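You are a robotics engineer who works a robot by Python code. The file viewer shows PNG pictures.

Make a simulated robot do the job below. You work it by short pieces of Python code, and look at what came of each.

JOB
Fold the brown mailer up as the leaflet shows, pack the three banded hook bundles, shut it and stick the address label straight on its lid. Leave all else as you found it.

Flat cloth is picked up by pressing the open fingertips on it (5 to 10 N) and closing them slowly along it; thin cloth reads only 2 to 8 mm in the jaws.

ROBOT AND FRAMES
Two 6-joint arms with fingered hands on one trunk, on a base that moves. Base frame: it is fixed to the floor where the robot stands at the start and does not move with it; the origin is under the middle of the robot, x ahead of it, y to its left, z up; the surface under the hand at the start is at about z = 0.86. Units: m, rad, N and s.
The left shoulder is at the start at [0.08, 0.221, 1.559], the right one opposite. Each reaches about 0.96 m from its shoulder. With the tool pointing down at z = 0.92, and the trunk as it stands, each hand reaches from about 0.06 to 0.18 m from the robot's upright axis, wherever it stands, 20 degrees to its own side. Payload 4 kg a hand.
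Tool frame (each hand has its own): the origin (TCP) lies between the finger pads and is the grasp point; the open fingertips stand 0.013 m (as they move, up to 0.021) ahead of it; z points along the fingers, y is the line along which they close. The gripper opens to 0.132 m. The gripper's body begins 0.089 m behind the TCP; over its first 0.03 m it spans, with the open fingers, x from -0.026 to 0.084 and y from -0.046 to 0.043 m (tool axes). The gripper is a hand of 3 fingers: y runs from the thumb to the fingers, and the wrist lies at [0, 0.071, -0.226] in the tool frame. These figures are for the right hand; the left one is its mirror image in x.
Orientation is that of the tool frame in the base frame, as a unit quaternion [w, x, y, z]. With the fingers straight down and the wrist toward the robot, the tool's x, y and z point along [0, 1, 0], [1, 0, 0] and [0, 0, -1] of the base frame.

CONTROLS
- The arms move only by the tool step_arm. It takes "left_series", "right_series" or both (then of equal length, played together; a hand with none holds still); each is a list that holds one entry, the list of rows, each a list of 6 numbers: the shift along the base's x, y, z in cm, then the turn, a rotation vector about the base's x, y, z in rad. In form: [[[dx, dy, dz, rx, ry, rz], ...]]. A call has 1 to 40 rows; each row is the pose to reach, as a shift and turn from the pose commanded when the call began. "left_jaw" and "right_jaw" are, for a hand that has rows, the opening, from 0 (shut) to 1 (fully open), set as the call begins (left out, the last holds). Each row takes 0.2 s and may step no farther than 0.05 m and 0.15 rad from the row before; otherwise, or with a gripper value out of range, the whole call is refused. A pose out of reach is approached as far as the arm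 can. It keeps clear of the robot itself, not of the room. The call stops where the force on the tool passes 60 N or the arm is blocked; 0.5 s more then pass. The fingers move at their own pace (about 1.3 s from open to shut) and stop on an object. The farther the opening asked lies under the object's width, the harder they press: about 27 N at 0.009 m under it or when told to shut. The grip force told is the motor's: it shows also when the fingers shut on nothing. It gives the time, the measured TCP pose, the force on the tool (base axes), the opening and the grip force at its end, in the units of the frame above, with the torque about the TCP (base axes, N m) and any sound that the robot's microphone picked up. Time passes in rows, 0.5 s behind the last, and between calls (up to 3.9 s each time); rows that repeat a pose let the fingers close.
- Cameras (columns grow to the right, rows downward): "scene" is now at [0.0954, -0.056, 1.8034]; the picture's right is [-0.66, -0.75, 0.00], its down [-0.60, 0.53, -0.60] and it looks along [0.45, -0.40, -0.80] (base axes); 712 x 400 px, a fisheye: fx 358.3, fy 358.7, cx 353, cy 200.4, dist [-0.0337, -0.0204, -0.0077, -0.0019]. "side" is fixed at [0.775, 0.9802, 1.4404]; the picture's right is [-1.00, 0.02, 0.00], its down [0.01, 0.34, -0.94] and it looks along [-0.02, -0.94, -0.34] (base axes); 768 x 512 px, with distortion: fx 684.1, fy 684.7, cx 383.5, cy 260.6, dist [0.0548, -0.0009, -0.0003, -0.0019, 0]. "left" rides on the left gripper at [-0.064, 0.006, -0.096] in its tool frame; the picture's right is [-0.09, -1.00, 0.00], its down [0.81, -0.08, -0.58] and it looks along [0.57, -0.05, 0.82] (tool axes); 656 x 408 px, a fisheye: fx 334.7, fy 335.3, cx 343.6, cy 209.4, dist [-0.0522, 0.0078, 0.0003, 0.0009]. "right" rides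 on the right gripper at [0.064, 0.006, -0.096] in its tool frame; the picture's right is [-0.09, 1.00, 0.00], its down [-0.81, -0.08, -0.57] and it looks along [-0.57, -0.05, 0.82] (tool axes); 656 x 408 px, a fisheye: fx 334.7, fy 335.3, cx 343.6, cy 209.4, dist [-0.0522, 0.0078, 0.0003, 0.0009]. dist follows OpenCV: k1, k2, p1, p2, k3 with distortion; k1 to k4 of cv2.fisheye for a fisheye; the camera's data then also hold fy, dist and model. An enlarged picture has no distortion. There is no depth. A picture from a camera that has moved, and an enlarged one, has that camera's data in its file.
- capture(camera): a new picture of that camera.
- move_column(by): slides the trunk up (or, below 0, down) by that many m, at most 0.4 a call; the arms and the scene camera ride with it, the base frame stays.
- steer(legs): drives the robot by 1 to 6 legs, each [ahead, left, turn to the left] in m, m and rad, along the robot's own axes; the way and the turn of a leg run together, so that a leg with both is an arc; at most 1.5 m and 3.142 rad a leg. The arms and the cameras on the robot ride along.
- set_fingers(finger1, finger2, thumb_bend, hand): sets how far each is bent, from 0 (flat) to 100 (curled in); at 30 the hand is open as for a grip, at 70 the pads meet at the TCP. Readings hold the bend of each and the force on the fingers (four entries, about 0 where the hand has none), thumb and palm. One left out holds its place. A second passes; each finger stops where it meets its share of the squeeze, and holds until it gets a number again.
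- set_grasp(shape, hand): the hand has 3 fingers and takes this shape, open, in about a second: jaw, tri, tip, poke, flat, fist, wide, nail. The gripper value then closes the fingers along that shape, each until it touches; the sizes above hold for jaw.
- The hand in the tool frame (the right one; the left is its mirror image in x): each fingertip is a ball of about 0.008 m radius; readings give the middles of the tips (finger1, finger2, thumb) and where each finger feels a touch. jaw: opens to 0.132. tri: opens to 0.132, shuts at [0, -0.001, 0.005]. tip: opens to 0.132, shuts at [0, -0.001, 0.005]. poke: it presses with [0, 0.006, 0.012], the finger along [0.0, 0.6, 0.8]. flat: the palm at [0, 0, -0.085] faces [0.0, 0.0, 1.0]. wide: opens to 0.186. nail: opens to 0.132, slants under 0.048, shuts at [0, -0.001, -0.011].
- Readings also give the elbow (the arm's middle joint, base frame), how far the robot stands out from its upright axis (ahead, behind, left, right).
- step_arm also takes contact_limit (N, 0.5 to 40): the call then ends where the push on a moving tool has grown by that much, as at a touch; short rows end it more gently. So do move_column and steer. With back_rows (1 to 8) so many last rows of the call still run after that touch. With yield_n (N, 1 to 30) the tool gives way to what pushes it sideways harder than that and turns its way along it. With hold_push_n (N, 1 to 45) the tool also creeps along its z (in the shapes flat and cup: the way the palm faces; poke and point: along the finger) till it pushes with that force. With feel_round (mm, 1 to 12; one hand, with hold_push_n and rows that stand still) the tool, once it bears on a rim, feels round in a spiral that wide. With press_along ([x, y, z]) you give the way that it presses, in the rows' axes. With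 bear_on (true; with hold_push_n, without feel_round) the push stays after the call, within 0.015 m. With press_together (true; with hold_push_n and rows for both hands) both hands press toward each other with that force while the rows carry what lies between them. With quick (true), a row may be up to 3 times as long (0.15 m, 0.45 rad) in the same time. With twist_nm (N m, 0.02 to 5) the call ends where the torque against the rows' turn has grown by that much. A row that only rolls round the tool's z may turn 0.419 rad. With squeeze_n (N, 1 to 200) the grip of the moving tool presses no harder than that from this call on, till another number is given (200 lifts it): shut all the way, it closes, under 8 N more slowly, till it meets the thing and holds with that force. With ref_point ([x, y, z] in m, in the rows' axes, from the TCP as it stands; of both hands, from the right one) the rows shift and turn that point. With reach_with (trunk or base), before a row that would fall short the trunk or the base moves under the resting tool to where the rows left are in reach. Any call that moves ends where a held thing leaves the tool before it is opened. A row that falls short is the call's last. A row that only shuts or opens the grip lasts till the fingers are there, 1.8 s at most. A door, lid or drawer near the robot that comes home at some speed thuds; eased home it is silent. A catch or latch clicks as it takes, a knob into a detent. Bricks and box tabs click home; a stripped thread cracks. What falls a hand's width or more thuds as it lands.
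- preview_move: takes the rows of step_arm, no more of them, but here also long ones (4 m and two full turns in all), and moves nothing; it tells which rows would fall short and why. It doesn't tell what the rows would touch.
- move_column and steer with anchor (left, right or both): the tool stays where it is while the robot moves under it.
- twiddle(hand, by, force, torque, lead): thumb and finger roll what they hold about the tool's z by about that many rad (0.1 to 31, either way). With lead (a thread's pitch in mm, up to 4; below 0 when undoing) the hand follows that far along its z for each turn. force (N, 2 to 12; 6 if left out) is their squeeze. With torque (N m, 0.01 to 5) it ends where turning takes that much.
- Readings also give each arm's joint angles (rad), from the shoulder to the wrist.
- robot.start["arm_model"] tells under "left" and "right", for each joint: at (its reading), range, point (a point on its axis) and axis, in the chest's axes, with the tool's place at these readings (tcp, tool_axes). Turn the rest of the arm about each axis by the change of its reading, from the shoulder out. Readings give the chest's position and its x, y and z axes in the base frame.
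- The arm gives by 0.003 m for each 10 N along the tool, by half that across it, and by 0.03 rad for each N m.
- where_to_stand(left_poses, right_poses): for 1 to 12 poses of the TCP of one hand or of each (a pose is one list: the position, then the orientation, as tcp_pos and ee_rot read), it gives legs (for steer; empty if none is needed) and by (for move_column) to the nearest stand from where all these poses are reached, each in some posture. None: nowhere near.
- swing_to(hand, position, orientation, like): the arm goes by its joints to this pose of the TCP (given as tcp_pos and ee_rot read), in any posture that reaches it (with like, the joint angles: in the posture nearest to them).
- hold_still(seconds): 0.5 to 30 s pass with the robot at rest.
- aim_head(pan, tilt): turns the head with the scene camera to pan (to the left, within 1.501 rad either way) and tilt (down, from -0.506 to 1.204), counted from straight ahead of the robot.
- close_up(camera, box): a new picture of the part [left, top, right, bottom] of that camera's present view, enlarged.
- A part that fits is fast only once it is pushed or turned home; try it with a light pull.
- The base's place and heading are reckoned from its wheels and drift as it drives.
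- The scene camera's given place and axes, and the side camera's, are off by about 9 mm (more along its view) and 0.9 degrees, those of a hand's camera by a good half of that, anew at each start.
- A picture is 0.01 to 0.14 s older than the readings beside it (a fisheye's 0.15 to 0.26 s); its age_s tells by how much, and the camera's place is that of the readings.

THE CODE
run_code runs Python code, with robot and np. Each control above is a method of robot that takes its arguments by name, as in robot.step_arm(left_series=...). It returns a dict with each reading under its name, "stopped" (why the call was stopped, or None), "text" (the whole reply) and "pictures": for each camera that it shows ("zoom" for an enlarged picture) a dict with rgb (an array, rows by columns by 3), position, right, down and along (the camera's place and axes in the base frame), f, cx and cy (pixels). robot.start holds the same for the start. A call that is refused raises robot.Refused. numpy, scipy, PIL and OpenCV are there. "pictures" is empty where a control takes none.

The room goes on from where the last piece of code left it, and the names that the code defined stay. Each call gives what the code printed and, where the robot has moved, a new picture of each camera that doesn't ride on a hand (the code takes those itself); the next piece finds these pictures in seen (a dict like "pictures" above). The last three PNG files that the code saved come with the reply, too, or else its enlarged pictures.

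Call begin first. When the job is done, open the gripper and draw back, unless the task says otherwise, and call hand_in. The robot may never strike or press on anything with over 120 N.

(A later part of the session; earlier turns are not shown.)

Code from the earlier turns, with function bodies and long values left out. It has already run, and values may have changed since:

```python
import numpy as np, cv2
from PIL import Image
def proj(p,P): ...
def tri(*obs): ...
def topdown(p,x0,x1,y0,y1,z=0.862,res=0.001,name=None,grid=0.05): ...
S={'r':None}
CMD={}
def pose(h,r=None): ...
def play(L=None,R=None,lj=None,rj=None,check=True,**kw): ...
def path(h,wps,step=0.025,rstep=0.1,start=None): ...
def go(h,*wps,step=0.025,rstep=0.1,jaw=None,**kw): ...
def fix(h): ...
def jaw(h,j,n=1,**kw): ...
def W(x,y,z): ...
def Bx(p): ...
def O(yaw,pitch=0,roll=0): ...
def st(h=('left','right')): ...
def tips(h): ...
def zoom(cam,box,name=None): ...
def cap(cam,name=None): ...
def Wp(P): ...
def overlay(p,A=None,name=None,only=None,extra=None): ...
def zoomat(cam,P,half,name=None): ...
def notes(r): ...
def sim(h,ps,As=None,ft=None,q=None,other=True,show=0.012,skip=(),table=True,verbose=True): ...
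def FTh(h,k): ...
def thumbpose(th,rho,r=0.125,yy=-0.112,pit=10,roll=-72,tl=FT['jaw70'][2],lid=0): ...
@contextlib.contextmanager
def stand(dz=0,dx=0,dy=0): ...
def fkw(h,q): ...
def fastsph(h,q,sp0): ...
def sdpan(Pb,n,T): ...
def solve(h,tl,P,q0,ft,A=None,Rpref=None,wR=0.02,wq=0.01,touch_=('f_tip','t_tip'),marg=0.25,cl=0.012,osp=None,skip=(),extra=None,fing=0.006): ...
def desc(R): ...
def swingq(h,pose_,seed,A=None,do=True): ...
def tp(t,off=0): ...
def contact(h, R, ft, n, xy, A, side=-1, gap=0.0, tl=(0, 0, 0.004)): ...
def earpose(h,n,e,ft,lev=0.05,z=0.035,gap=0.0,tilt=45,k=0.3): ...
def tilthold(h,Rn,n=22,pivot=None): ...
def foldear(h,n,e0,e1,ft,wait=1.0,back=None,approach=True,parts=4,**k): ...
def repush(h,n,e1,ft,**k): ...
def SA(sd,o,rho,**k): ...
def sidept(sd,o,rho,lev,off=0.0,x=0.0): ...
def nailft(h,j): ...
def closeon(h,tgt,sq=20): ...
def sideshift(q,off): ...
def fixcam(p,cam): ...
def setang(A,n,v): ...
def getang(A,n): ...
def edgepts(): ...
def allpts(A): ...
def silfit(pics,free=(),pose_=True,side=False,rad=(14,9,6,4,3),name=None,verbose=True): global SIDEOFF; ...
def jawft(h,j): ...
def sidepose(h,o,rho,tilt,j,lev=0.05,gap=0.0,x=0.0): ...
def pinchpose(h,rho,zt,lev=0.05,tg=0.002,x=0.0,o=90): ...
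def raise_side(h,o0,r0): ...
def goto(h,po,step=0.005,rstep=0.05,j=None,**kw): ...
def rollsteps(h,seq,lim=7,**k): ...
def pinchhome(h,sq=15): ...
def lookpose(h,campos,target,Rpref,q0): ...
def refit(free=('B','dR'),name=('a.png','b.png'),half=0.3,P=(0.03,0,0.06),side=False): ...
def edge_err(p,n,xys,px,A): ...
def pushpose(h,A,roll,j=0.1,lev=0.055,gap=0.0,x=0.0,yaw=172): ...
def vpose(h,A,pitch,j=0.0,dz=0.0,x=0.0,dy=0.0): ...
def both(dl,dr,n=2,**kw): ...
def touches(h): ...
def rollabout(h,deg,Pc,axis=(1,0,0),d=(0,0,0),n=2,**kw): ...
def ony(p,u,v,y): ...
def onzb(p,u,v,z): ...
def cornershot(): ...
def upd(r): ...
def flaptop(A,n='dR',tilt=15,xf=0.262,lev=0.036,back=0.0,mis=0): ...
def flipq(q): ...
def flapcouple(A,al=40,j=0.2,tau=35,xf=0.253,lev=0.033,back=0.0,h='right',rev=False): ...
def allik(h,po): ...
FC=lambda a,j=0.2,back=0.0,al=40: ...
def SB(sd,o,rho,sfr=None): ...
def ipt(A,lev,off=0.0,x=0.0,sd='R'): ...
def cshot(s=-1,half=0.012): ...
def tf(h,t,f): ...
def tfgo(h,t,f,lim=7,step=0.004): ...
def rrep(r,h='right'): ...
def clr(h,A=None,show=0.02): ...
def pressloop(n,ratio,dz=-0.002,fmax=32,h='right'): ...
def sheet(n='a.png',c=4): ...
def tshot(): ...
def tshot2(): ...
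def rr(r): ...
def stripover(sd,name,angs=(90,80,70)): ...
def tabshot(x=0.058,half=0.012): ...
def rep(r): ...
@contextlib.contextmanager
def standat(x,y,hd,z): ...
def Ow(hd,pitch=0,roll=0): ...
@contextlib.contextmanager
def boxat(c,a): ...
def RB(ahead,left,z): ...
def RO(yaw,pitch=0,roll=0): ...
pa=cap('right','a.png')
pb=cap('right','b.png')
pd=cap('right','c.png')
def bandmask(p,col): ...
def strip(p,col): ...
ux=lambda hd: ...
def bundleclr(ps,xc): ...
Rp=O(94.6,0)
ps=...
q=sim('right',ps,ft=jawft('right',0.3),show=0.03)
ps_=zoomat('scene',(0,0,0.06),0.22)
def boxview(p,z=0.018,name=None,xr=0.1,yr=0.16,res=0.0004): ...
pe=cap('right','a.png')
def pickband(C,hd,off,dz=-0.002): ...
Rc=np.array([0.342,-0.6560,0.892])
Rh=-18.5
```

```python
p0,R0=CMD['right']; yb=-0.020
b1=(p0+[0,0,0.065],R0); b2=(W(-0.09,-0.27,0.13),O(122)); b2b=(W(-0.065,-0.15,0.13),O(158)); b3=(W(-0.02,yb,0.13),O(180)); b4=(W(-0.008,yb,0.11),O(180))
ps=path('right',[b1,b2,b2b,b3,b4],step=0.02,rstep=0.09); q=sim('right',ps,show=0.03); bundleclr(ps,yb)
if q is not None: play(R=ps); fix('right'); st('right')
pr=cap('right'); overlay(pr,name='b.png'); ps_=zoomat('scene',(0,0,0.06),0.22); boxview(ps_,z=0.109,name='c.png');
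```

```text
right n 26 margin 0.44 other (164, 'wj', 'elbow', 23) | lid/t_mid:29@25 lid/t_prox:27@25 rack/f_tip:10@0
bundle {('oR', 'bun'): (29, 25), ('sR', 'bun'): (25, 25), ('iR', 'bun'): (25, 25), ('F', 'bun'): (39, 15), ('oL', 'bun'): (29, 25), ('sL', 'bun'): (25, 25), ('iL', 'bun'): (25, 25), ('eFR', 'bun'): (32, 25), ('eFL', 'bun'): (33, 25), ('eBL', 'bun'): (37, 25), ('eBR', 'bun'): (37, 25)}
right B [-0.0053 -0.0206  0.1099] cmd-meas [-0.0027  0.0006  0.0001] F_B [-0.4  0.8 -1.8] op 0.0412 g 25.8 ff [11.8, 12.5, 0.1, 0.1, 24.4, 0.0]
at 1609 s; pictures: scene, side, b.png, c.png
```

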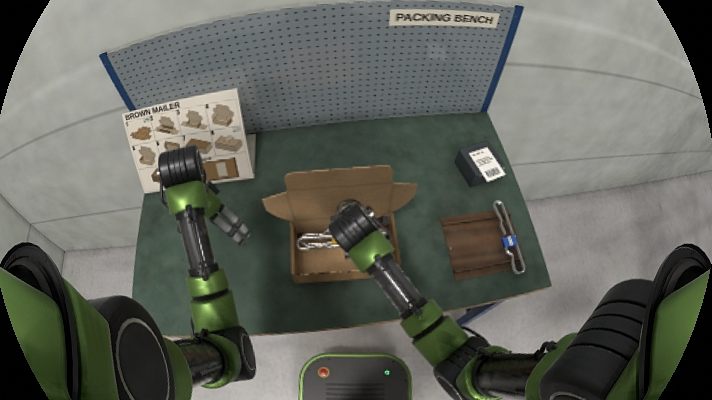

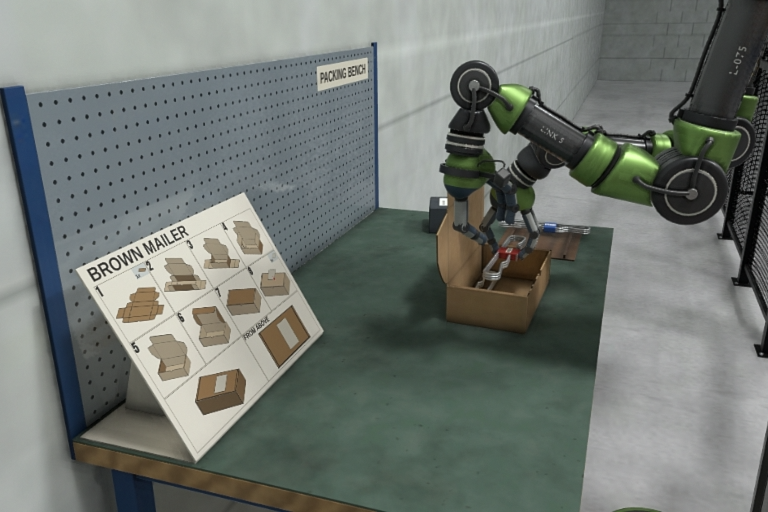

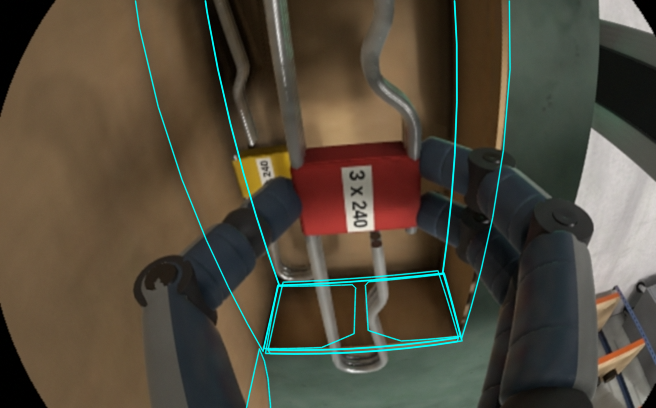

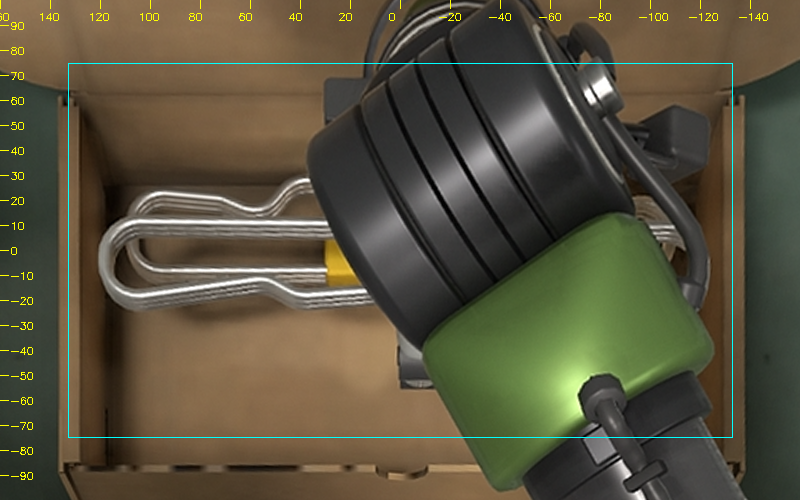

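```python
go('right',(W(-0.014,yb,0.10),O(180))); fix('right'); st('right')
r=go('right',(W(-0.014,yb,0.03),O(180)),step=0.005,contact_limit=3); st('right')
if not r['stopped']:
    r=go('right',(W(-0.014,yb,0.014),O(180)),step=0.002,contact_limit=2.8); st('right')
pr=cap('right'); overlay(pr,name='b.png')
if Bx(pose('right')[0])[2]<0.023:
    jaw('right',0.365,4); st('right')
    go('right',(W(-0.013,yb,0.045),O(180)),step=0.005,contact_limit=3); st('right')
    jaw('right',0.25,2)
    go('right',(W(-0.002,0,0.075),O(178)),step=0.01)
    pr=cap('right'); boxview(pr,name='c.png')
```

```text
right B [-0.0127 -0.0191  0.0986] cmd-meas [-0.0013 -0.0009  0.0014] F_B [ 0.8 -0.7 -1.9] op 0.0412 g 25.0 ff [11.6, 12.6, 0.0, 0.0, 24.3, 0.0]
right B [-0.0122 -0.0196  0.0295] cmd-meas [-0.0018 -0.0004  0.0005] F_B [ 0.4 -0.  -1.9] op 0.0412 g 24.7 ff [11.8, 12.6, 0.1, 0.1, 24.2, 0.0]
STOP stopped in row 7 (right hand): the force on the tool changed by as much as was asked; the commanded pose now lies on the row's line, as far along as the tool got
right B [-0.0124 -0.0195  0.0191] cmd-meas [0. 0. 0.] F_B [ 0.2 -0.  -2.5] op 0.0413 g 25.3 ff [11.9, 13.2, 0.0, 0.0, 25.0, 0.0]
right B [-0.0113 -0.0188  0.0178] cmd-meas [-0.0011 -0.0007  0.0013] F_B [ 0.8 -0.5 -0.1] op 0.0467 g 0.0 ff [2.5, 1.4, 0.0, 0.0, 2.9, 0.0]
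right B [-0.0146 -0.02    0.0445] cmd-meas [ 0.0016 -0.      0.0005] F_B [ 0.5  1.1 -0.2] op 0.0495 g 0.1 ff [0.0, 0.0, 0.1, 0.0, 0.0, 0.1]
at 1622 s; pictures: scene, side, b.png, c.png
```

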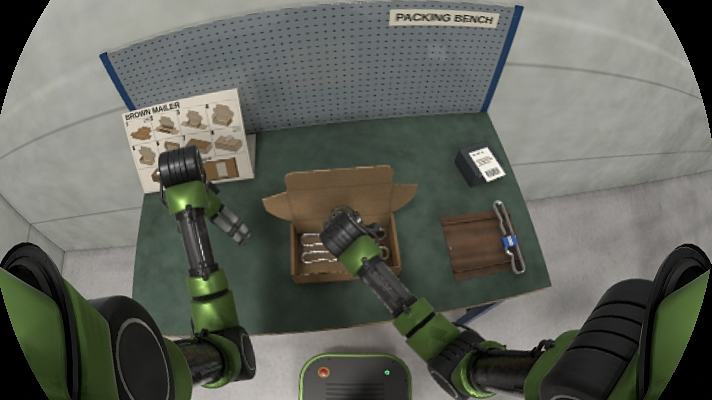

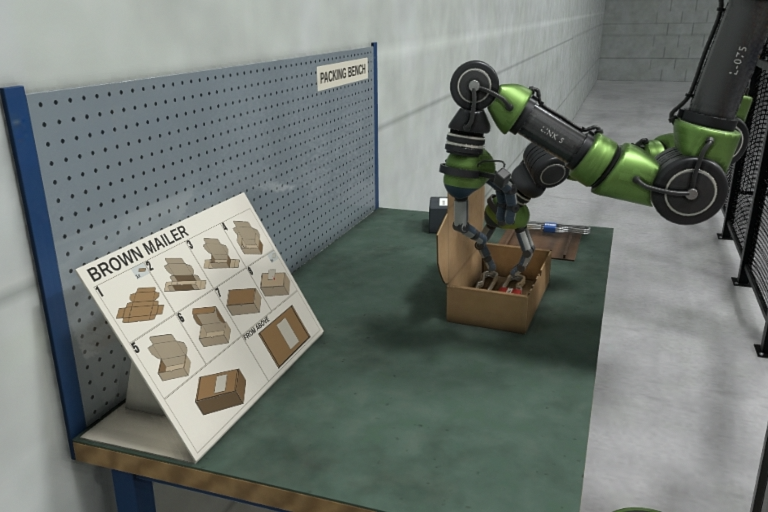

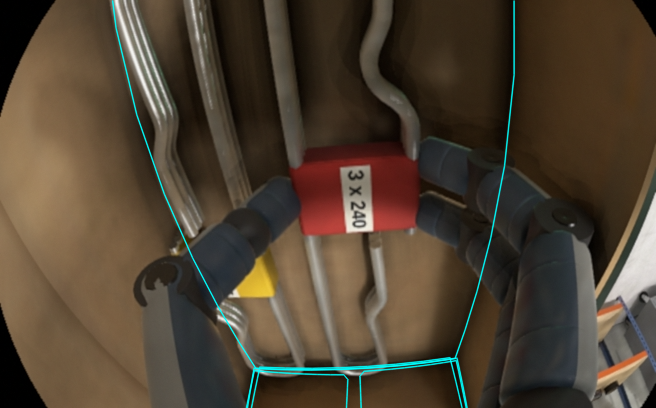

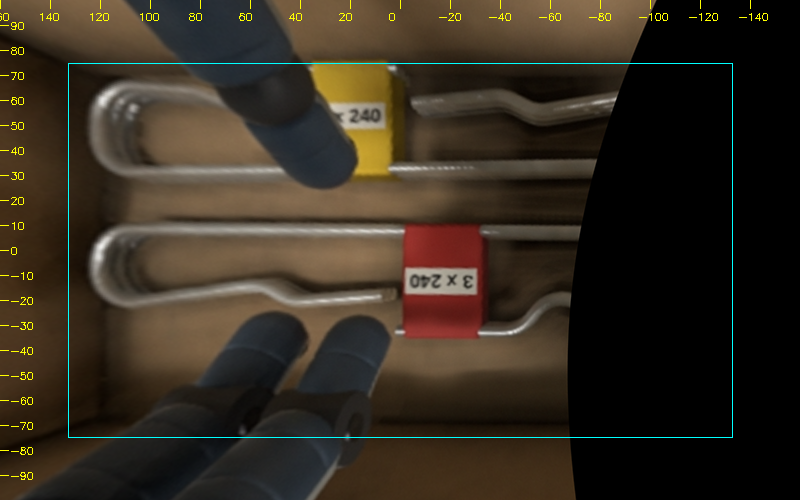

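```python
Rq=O(85.4,0,-8)
ps=path('right',[(W(-0.002,0,0.075),O(130,0,-3)),(W(0.005,0,0.065),Rq)],step=0.015); q=sim('right',ps,ft=jawft('right',0.25),show=0.03)
play(R=ps); jaw('right',1.0,4)
print(S['r']['right_bend'] if 'right_bend' in S['r'] else [l for l in S['r']['text'].split('\n') if 'bend' in l])
r=upd(robot.set_fingers(finger2=100,hand='right')); notes(r); print(S['r']['right_fingertips'], [l for l in S['r']['text'].split('\n') if 'bend' in l]); st('right')
cap('right','b.png');
```

```text
right n 17 margin 0.16 other (69, 'wj', 'f_mid', 16) | F/f_mid:27@0 F/f_tip:28@0 lid/t_mid:25@0 lid/t_prox:23@0
[30.0, 30.0, 30.0]
[[0.0129, 0.0734, 0.0055], [-0.0125, 0.0147, 0.0076], [0.0003, -0.0753, 0.0043]] ['left_bend: [58.0, 58.0, 58.0]', 'right_bend: [30.0, 65.0, 30.0]']
right B [ 0.0049 -0.      0.0651] cmd-meas [ 0.0001  0.     -0.0001] F_B [ 0.6  0.7 -0.4] op 0.1347 g 0.1 ff [0.0, 0.1, 0.0, 0.0, 0.1, 0.0]
at 1629 s; pictures: scene, side, b.png
```

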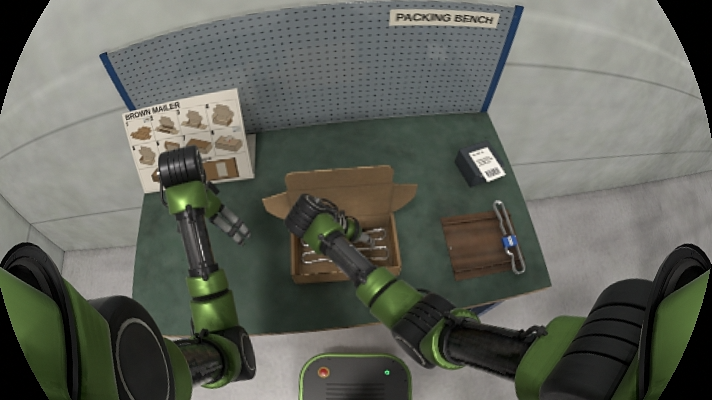

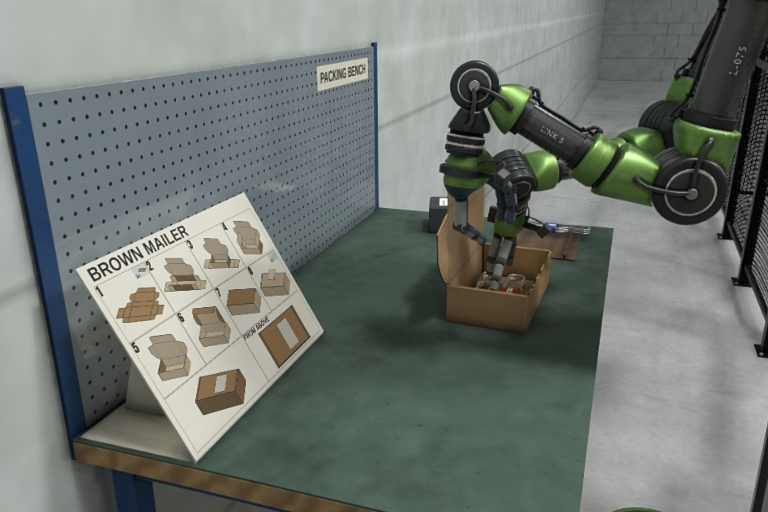

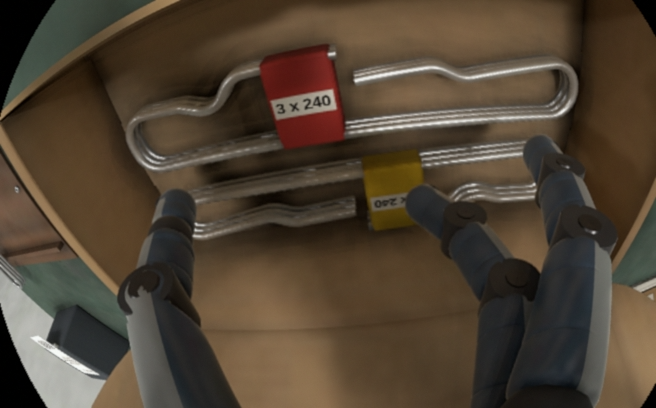

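```python
r=upd(robot.hold_still(seconds=1.5)); print(S['r']['right_fingertips'],S['r']['right_bend'])
if S['r']['right_bend'][1]<90:
    r=upd(robot.set_fingers(finger2=100,hand='right')); notes(r); print(S['r']['right_fingertips'],S['r']['right_bend'])
print(tips('right')); pr=cap('right','b.png'); boxview(pr,name='c.png');
```

```text
[[0.0129, 0.0734, 0.0055], [-0.0126, -0.0214, -0.0218], [0.0003, -0.0753, 0.0043]] [30.0, 89.0, 30.0]
[[0.0129, 0.0734, 0.0055], [-0.0118, -0.0214, -0.0415], [0.0003, -0.0753, 0.0043]] [30.0, 99.0, 30.0]
[[-0.0014  0.0741  0.0575]
 [ 0.0093 -0.0216  0.1079]
 [-0.0006 -0.0751  0.0612]]
at 1631 s; pictures: scene, side, b.png, c.png
```

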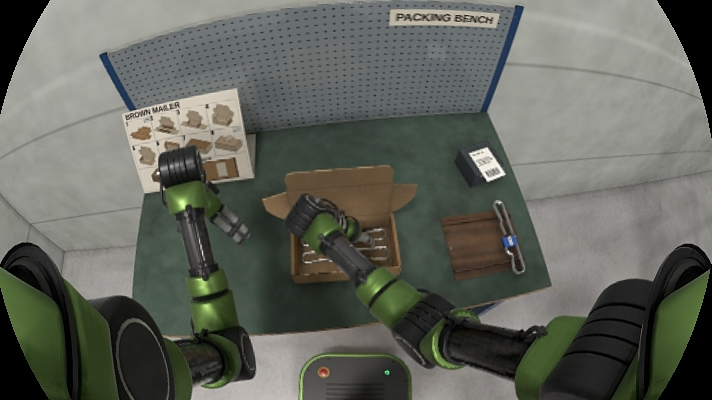

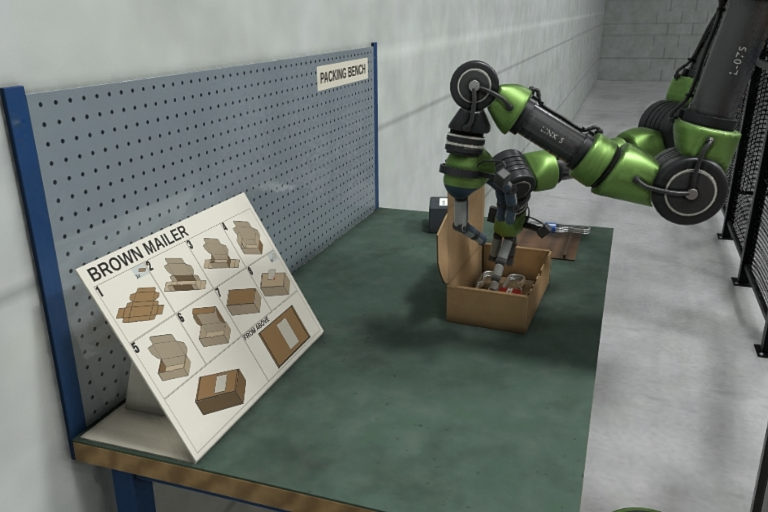

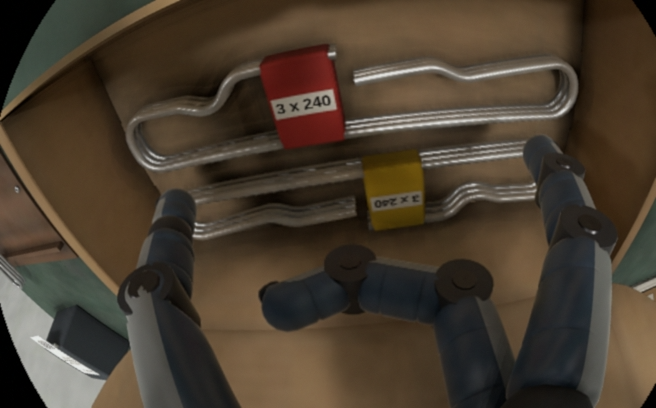

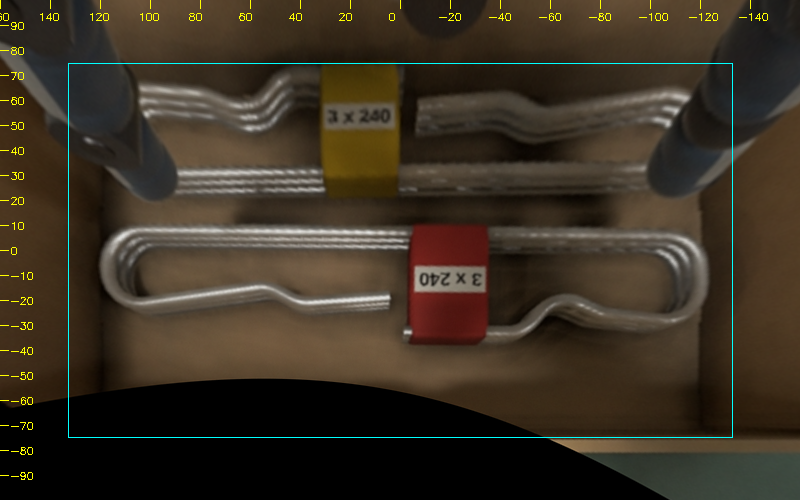

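```python
Rq=O(85.5,1.4,-8)
ps=path('right',[(W(0.026,0,0.045),Rq),(W(0.026,0,0.0205),Rq),(W(-0.0105,0,0.0205),Rq)],step=0.005); q=sim('right',ps,ft=jawft('right',1.0),show=0.03)
go('right',(W(0.026,0,0.042),Rq),step=0.008); fix('right'); print(tips('right'))
r=go('right',(W(0.026,0,0.0205),Rq),step=0.003,contact_limit=3); st('right'); print(tips('right'))
pr=cap('right','a.png')
if not r['stopped']:
    go('right',(W(-0.0105,0,0.0205),Rq),step=0.004); st('right'); print(tips('right'))
    pr=cap('right','b.png'); boxview(pr,name='c.png')
```

```text
right n 19 margin 0.18 other (70, 'wj', 'f_mid', 0) | B/f_mid:26@10 B/f_tip:23@10 F/cam:20@13 base/f_mid:21@10 base/f_tip:5@10 base/t_mid:18@10 base/t_tip:4@10 lid/box:21@6 table/f_mid:24@10 table/f_tip:8@10 table/t_mid:21@10 table/t_tip:7@10 tuck/wj:26@8
[[ 0.0212  0.0742  0.0369]
 [ 0.0316 -0.0242  0.0877]
 [ 0.0222 -0.075   0.0365]]
STOP stopped in row 8 (right hand): the force on the tool changed by as much as was asked; the commanded pose now lies on the row's line, as far along as the tool got
right B [0.028  0.0024 0.0279] cmd-meas [0. 0. 0.] F_B [ 0.  -0.6  0.3] op 0.1348 g 0.4 ff [0.5, 0.1, 0.0, 0.1, 0.3, 0.0]
[[ 0.0216  0.0767  0.0226]
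 [ 0.0321 -0.0218  0.073 ]
 [ 0.0227 -0.0725  0.0216]]
at 1635 s; pictures: scene, side, a.png
```

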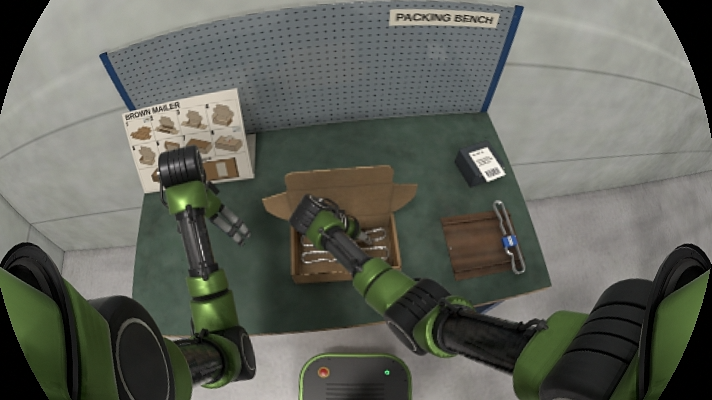

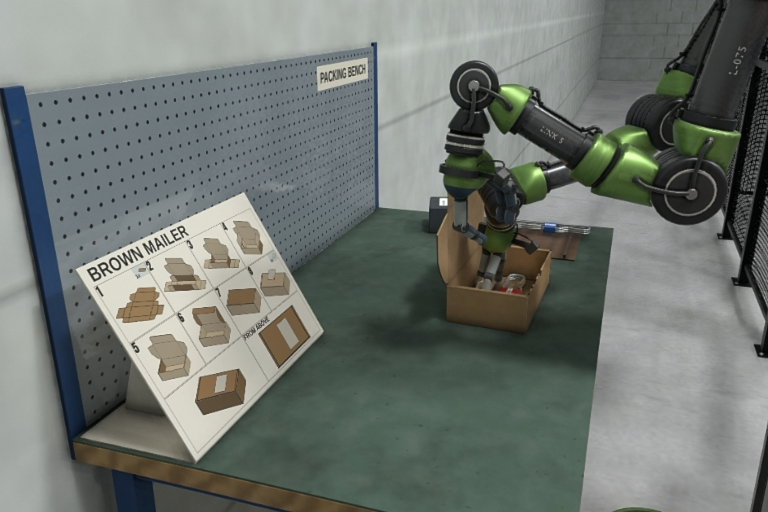

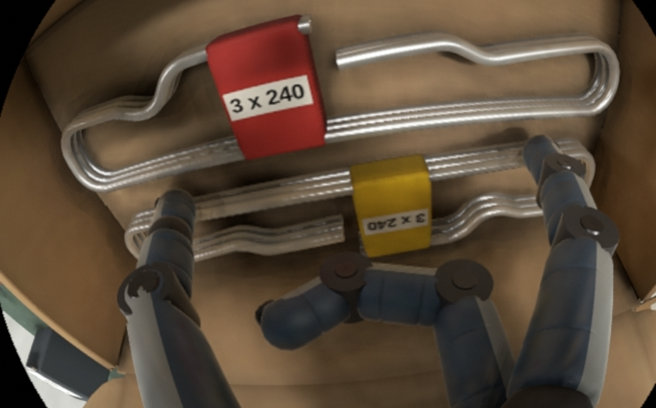

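```python
go('right',(W(0.0225,0,0.029),Rq),step=0.003); st('right')
r=go('right',(W(0.022,0,0.0205),Rq),step=0.002,contact_limit=3); st('right'); print(tips('right'))
if Bx(pose('right')[0])[2]<0.024:
    go('right',(W(-0.0105,0,0.0205),Rq),step=0.004); st('right'); print(tips('right'))
pr=cap('right','b.png'); boxview(pr,name='c.png');
```

```text
> stopped in row 2 (right hand): the held thing left the tool; the commanded pose is now the measured one
STOP stopped in row 2 (right hand): the held thing left the tool; the commanded pose is now the measured one
right B [0.0276 0.0021 0.0283] cmd-meas [0. 0. 0.] F_B [-0.2  0.2  0.3] op 0.1346 g 0.1 ff [0.0, 0.0, 0.0, 0.0, 0.0, 0.0]
right B [0.0223 0.0003 0.0201] cmd-meas [-0.0003 -0.0003  0.0004] F_B [ 0.6  0.3 -0.2] op 0.1347 g 0.1 ff [0.3, 0.0, 0.1, 0.1, 0.6, 0.0]
[[ 0.0161  0.0746  0.0147]
 [ 0.0265 -0.0239  0.0652]
 [ 0.0166 -0.0746  0.0139]]
right B [-0.0113 -0.0008  0.0194] cmd-meas [0.0008 0.0008 0.0011] F_B [ 0.8 -0.8  0. ] op 0.1347 g 0.6 ff [0.7, 0.1, 0.0, 0.0, 0.7, 0.0]
[[-0.0175  0.0735  0.014 ]
 [-0.0071 -0.0251  0.0645]
 [-0.017  -0.0757  0.0132]]
at 1640 s; pictures: scene, side, b.png, c.png
```

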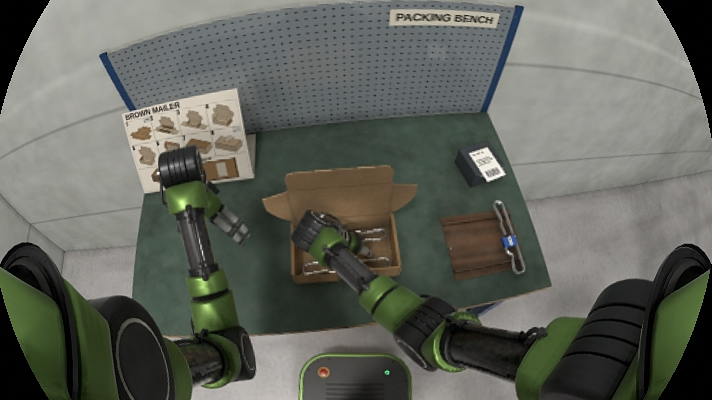

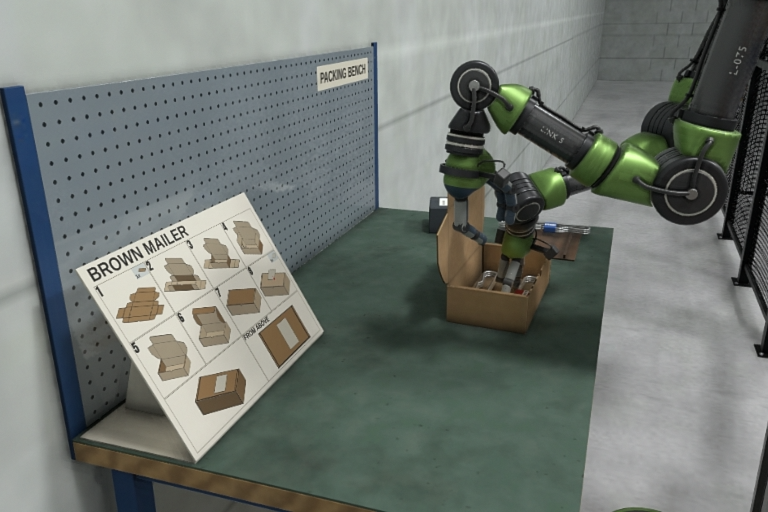

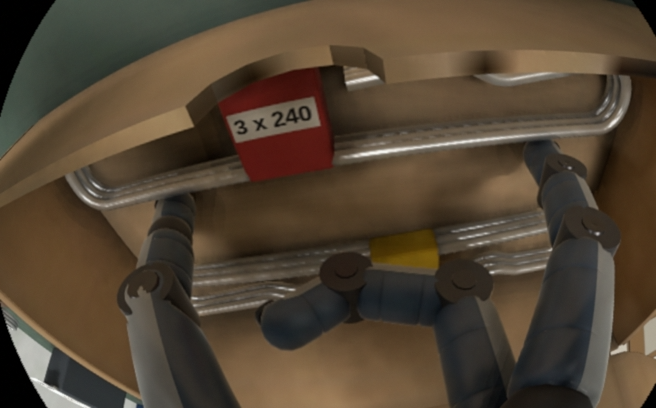

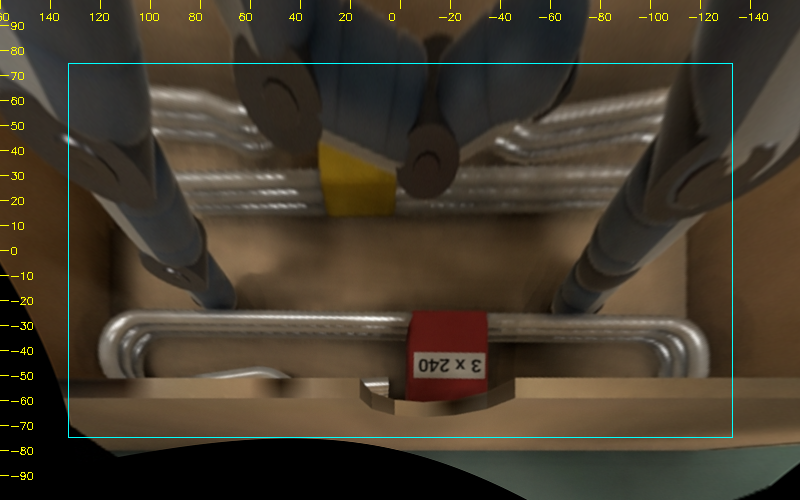

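```python
goto('right',(W(-0.003,0,0.024),Rq),step=0.004); goto('right',(W(0.0,0,0.065),Rq),step=0.01)
jaw('right',0.25,8); print(S['r']['right_fingertips'])
ps=path('right',[(W(-0.002,0.0,0.075),O(150)),(W(-0.01,0.0,0.12),O(175)),(W(-0.06,0.05,0.13),O(180))],step=0.02); q=sim('right',ps,ft=jawft('right',0.25),show=0.03)
if q is not None: play(R=ps); jaw('right',0.9,4)
pr=cap('right'); boxview(pr,name='c.png')
Bc=np.array([0.293,-0.7992,0.892]); Bh=-20.5
ps=path('right',[(W(-0.06,-0.2,0.13),O(130)),(Bc+[0,0,0.09],Ow(Bh+90)),(Bc+[0,0,0.03],Ow(Bh+90))],step=0.025); q=sim('right',ps,ft=jawft('right',0.42),show=0.03)
if q is not None: play(R=ps,rj=0.42); fix('right')
pe=cap('right'); topdown(pe,0.22,0.38,-0.87,-0.73,z=0.892,res=0.0002,name='b.png',grid=0.01)
refit(free=('B','lid','dR','dL'),name=('a.png',None));
```

```text
> stopped in row 3 (right hand): the held thing left the tool; the commanded pose is now the measured one
STOP stopped in row 3 (right hand): the held thing left the tool; the commanded pose is now the measured one
[[0.0116, 0.0241, 0.0048], [-0.0121, 0.0238, 0.005], [-0.0002, -0.0251, 0.0047]]
right n 21 margin 0.20 other (76, 'wj', 'f_mid', 0) | F/f_mid:28@10 F/f_tip:29@10 lid/t_prox:29@11
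right n 25 margin 0.58 other (106, 'wj', 'elbow', 0) | rack/f_tip:-6@24
fit {'B': 87.5, 'lid': 0.0, 'dR': -8.6, 'dL': 0.7} shift mm [-0.6 -0.3] turn -0.08 side [-0.  0. -0.] [(234, 0.28), (150, 0.25)]
{'c': array([ 0.5063, -0.3526,  0.8598]), 'a': np.float64(-22.918444553426685)}
at 1659 s; pictures: scene, side, c.png, b.png, a.png
```

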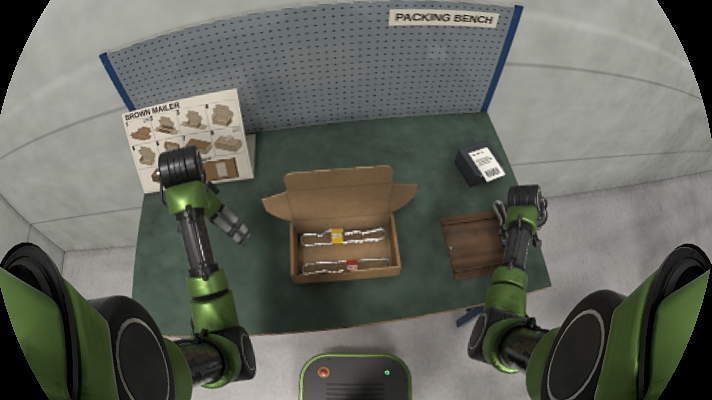

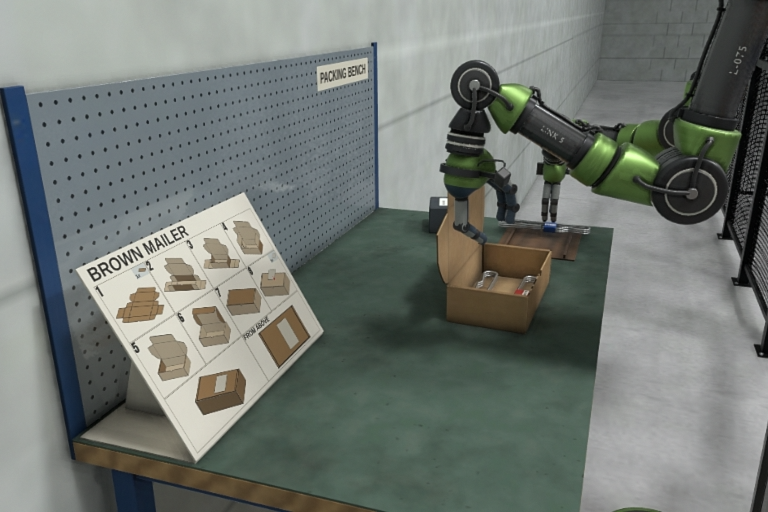

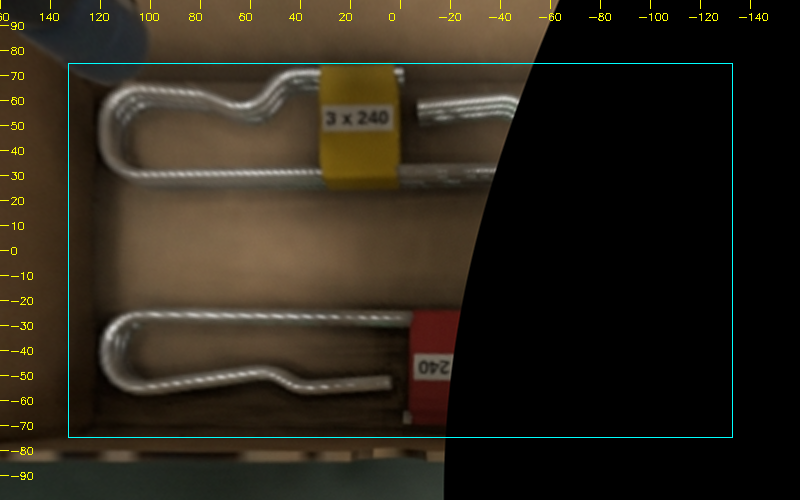

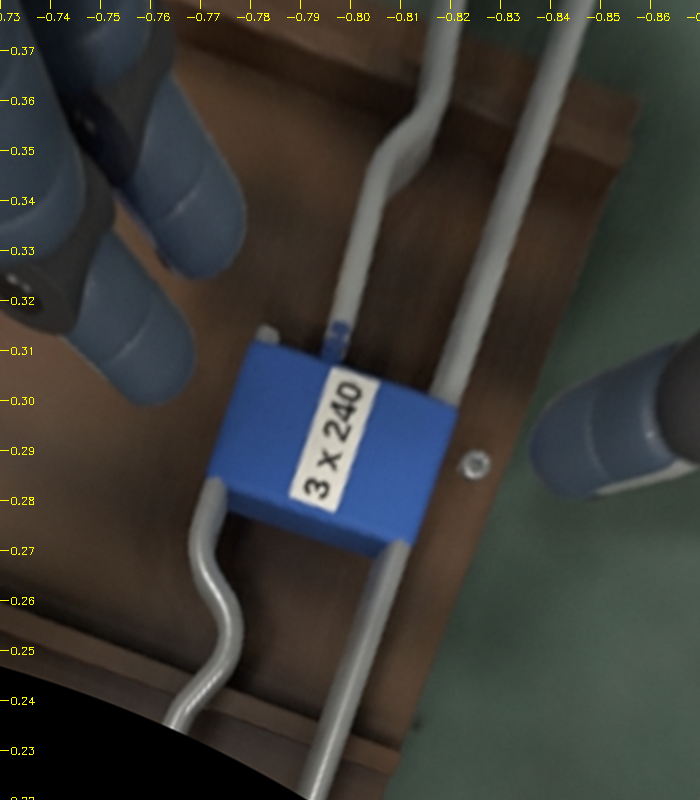

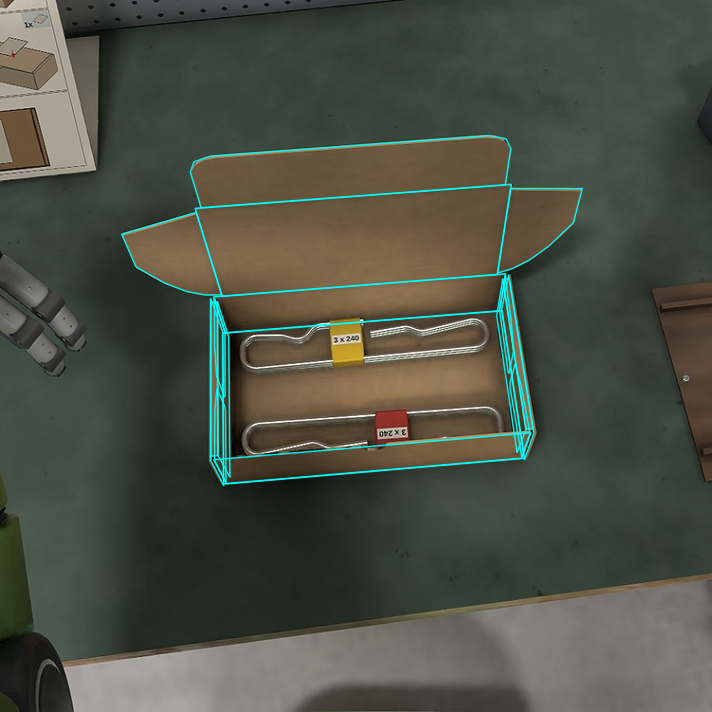

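```python
Bc=np.array([0.2922,-0.7972,0.892]); Bh=-18.2
ok=pickband(Bc,Bh,-0.0005,dz=-0.0012)
cap('right','a.png')
if ok:
    p0,R0=CMD['right']; yb=-0.020
    b1=(p0+[0,0,0.065],R0); b2=(W(-0.09,-0.27,0.13),O(122)); b2b=(W(-0.065,-0.15,0.13),O(158)); b3=(W(-0.02,yb,0.13),O(180)); b4=(W(0.0,yb,0.11),O(180))
    ps=path('right',[b1,b2,b2b,b3,b4],step=0.02,rstep=0.09); q=sim('right',ps,show=0.03); bundleclr(ps,yb)
    if q is not None: play(R=ps); fix('right'); st('right')
    pr=cap('right'); overlay(pr,name='b.png'); ps_=zoomat('scene',(0,0,0.06),0.22); boxview(ps_,z=0.108,name='c.png');
```

```text
right B [-0.0264 -0.4892  0.0308] cmd-meas [ 0.0018 -0.0037  0.0002] F_B [-0.3 -0.5  0.1] op 0.0534 g 0.1 ff [0.0, 0.1, 0.1, 0.1, 0.4, 0.0]
[ 0.2915 -0.7929  0.8906]
right B [-0.0266 -0.4896  0.0303] cmd-meas [ 0.002  -0.0033  0.0007] F_B [-0.1 -0.2  0.8] op 0.042 g 25.3 ff [11.2, 11.8, 0.0, 0.0, 23.1, 0.1]
[[0.0128, 0.0261, 0.0046], [-0.0122, 0.0248, 0.005], [0.0002, -0.0303, 0.0031]]
right B [-0.0247 -0.4913  0.0608] cmd-meas [ 0.0001 -0.0016  0.0014] F_B [ 0.2 -1.1 -1.5] op 0.0419 g 25.5 ff [11.6, 11.8, 0.1, 0.1, 23.3, 0.0]
right n 32 margin 0.46 other (164, 'wj', 'elbow', 29) | lid/t_mid:21@31 lid/t_prox:19@31 rack/f_tip:10@0
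bundle {('oR', 'bun'): (29, 31), ('sR', 'bun'): (25, 31), ('iR', 'bun'): (25, 31), ('F', 'bun'): (39, 21), ('oL', 'bun'): (29, 31), ('sL', 'bun'): (25, 31), ('iL', 'bun'): (25, 31), ('eFL', 'bun'): (35, 31), ('eBL', 'bun'): (35, 31), ('eFR', 'bun'): (34, 31), ('eBR', 'bun'): (34, 31)}
right B [-0.0019 -0.0204  0.1085] cmd-meas [0.0019 0.0004 0.0015] F_B [-0.6 -0.2 -2.3] op 0.0419 g 25.3 ff [11.4, 11.7, 0.0, 0.0, 23.3, 0.0]
at 1674 s; pictures: scene, side, a.png, b.png, c.png
```

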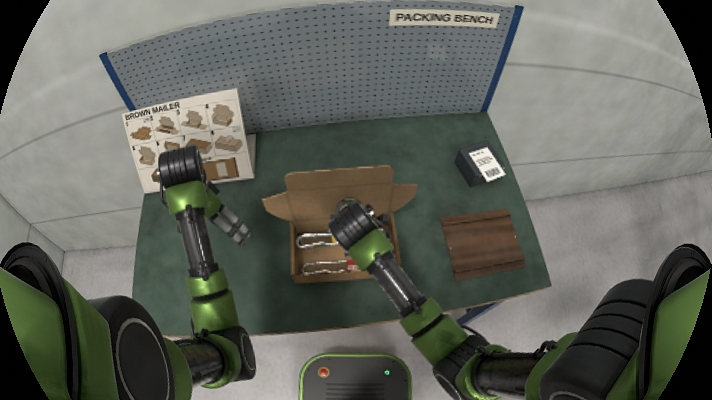

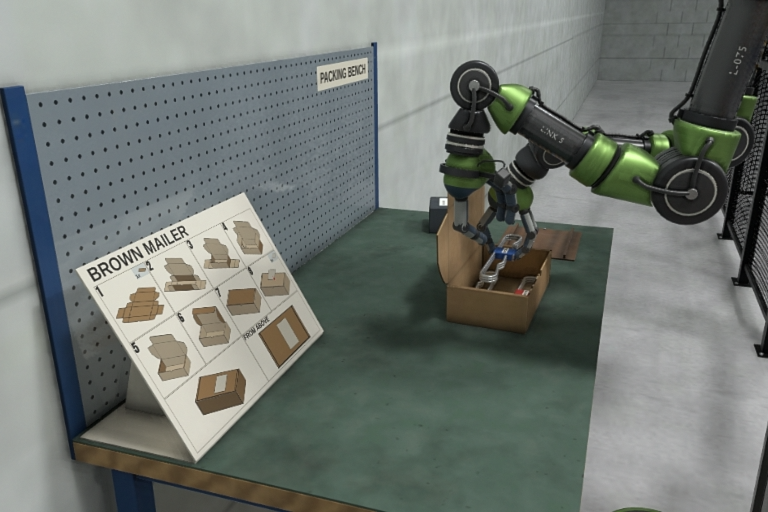

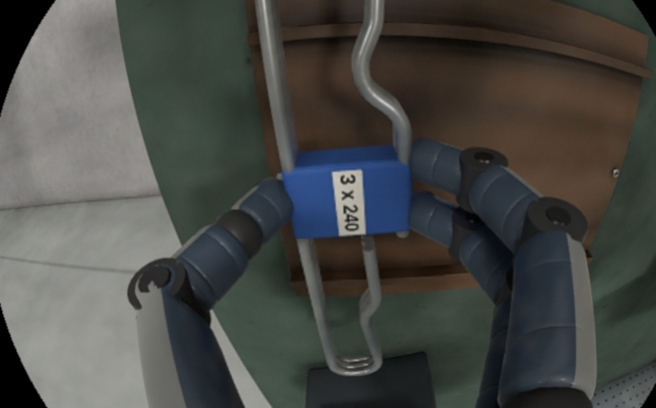

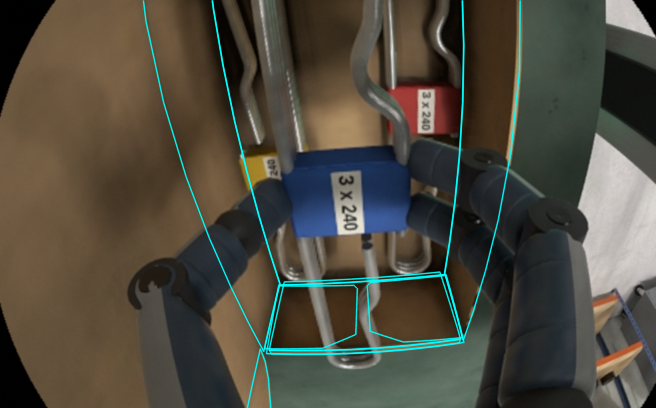

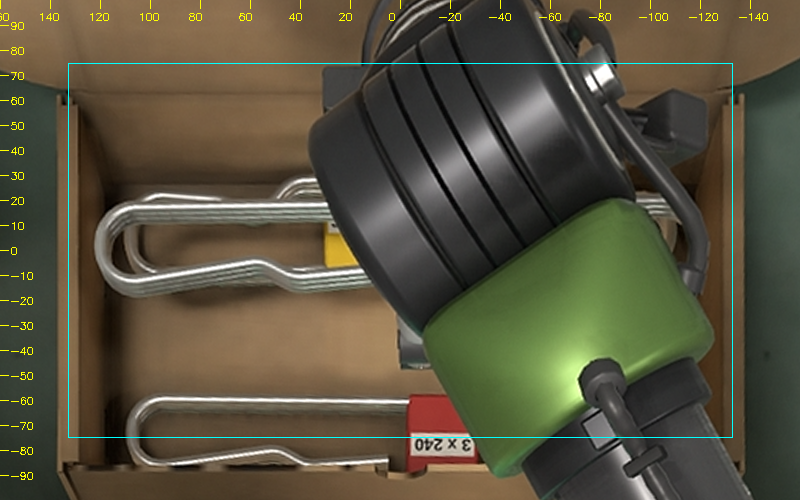

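```python
yb=-0.0215; Rb=O(179.4)
go('right',(W(0.0005,yb,0.05),Rb),step=0.01); fix('right'); st('right')
r=go('right',(W(0.0005,yb,0.018),Rb),step=0.002,contact_limit=3.5); st('right'); print(tips('right'))
pr=cap('right','b.png'); boxview(pr,z=0.03,name='c.png'); zoomat('side',(0,0,0.04),0.14,'a.png');
```

```text
right B [ 0.0005 -0.0225  0.049 ] cmd-meas [0.    0.001 0.001] F_B [ 0.   0.  -2.7] op 0.0419 g 24.8 ff [11.4, 11.8, 0.0, 0.0, 23.1, 0.0]
STOP stopped in row 12 (right hand): the force on the tool changed by as much as was asked; the commanded pose now lies on the row's line, as far along as the tool got
right B [ 0.0008 -0.0226  0.0317] cmd-meas [0. 0. 0.] F_B [1.  0.5 0.1] op 0.0419 g 25.2 ff [11.2, 13.5, 0.0, 0.0, 24.3, 0.1]
[[-0.0245 -0.0336  0.0276]
 [-0.0239 -0.0108  0.0267]
 [ 0.0333 -0.0238  0.0292]]
at 1680 s; pictures: scene, side, b.png, c.png, a.png
```

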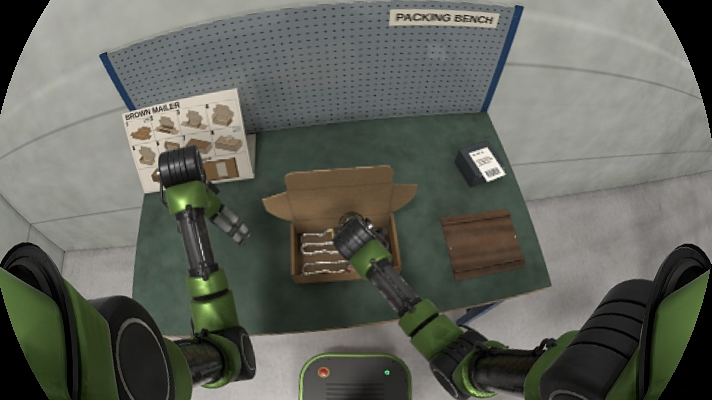

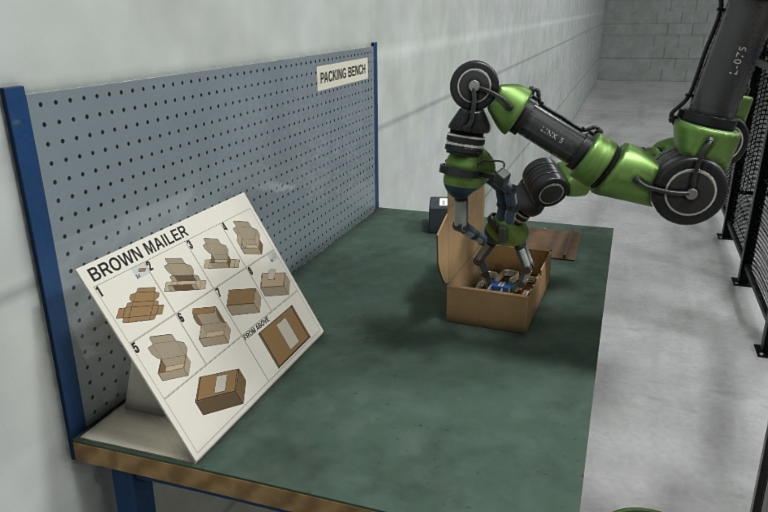

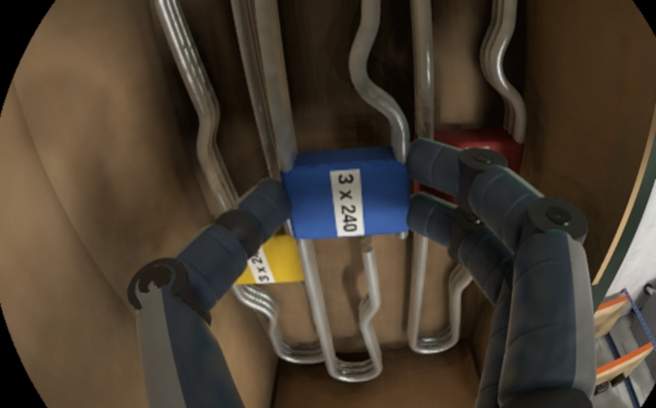

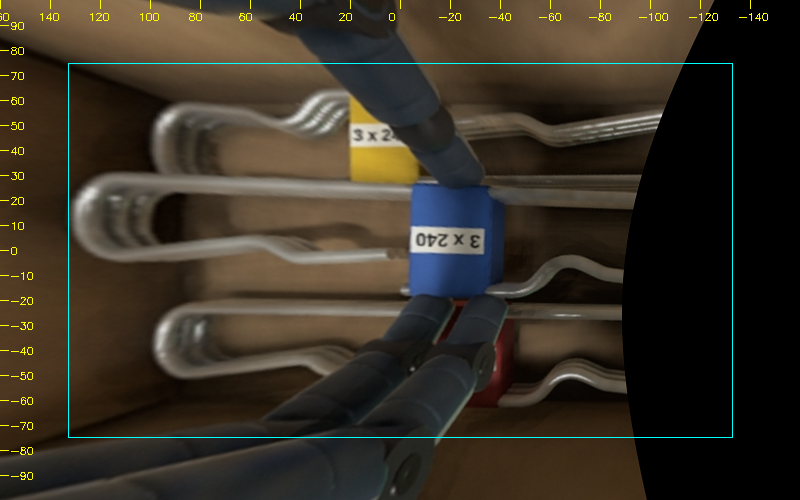

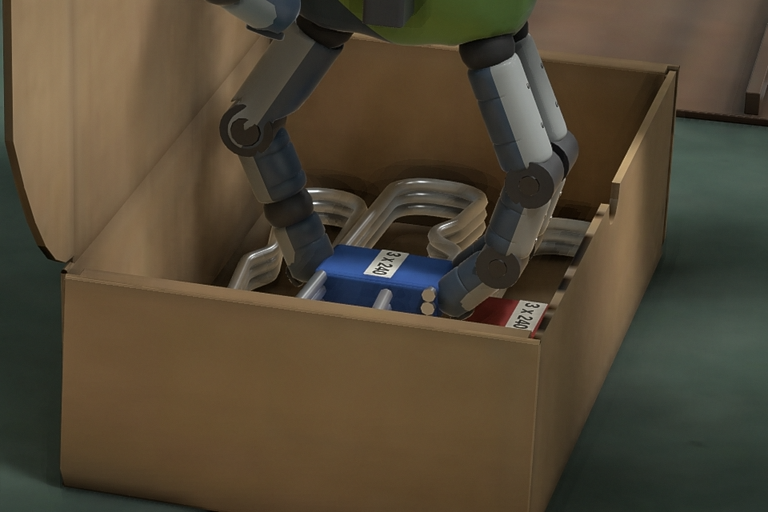

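```python
Rb=O(180.2)
go('right',(W(-0.0008,yb,0.0325),Rb),step=0.002); st('right')
jaw('right',0.0,3,squeeze_n=6); st('right'); cap('right','a.png')
jaw('right',0.37,4); st('right')
goto('right',(W(-0.001,yb,0.06),Rb),step=0.005); goto('right',(W(-0.02,0.03,0.13),O(180)),step=0.02,j=0.5)
jaw('right',0.5,1,squeeze_n=200)
pr=cap('right'); boxview(pr,name='b.png')
go('right',(W(-0.07,-0.27,0.16),O(140,10)))
ps_=zoomat('scene',(0,0,0.06),0.22); boxview(ps_,name='c.png');
```

```text
right B [ 0.0005 -0.0227  0.0327] cmd-meas [-0.0013  0.0012 -0.0002] F_B [ 0.8 -0.3 -2.1] op 0.0419 g 24.9 ff [11.1, 13.3, 0.0, 0.0, 24.1, 0.0]
right B [ 0.0006 -0.0223  0.0327] cmd-meas [-0.0014  0.0008 -0.0002] F_B [-0.7 -0.2 -1.4] op 0.0424 g 6.2 ff [3.3, 5.0, 0.1, 0.0, 7.7, 0.2]
right B [-0.0009 -0.0214  0.0321] cmd-meas [ 0.0001 -0.0001  0.0004] F_B [ 0.7 -0.3  1.1] op 0.0492 g 0.1 ff [0.0, 1.4, 0.0, 0.0, 0.1, 0.0]
at 1689 s; pictures: scene, side, a.png, b.png, c.png
```

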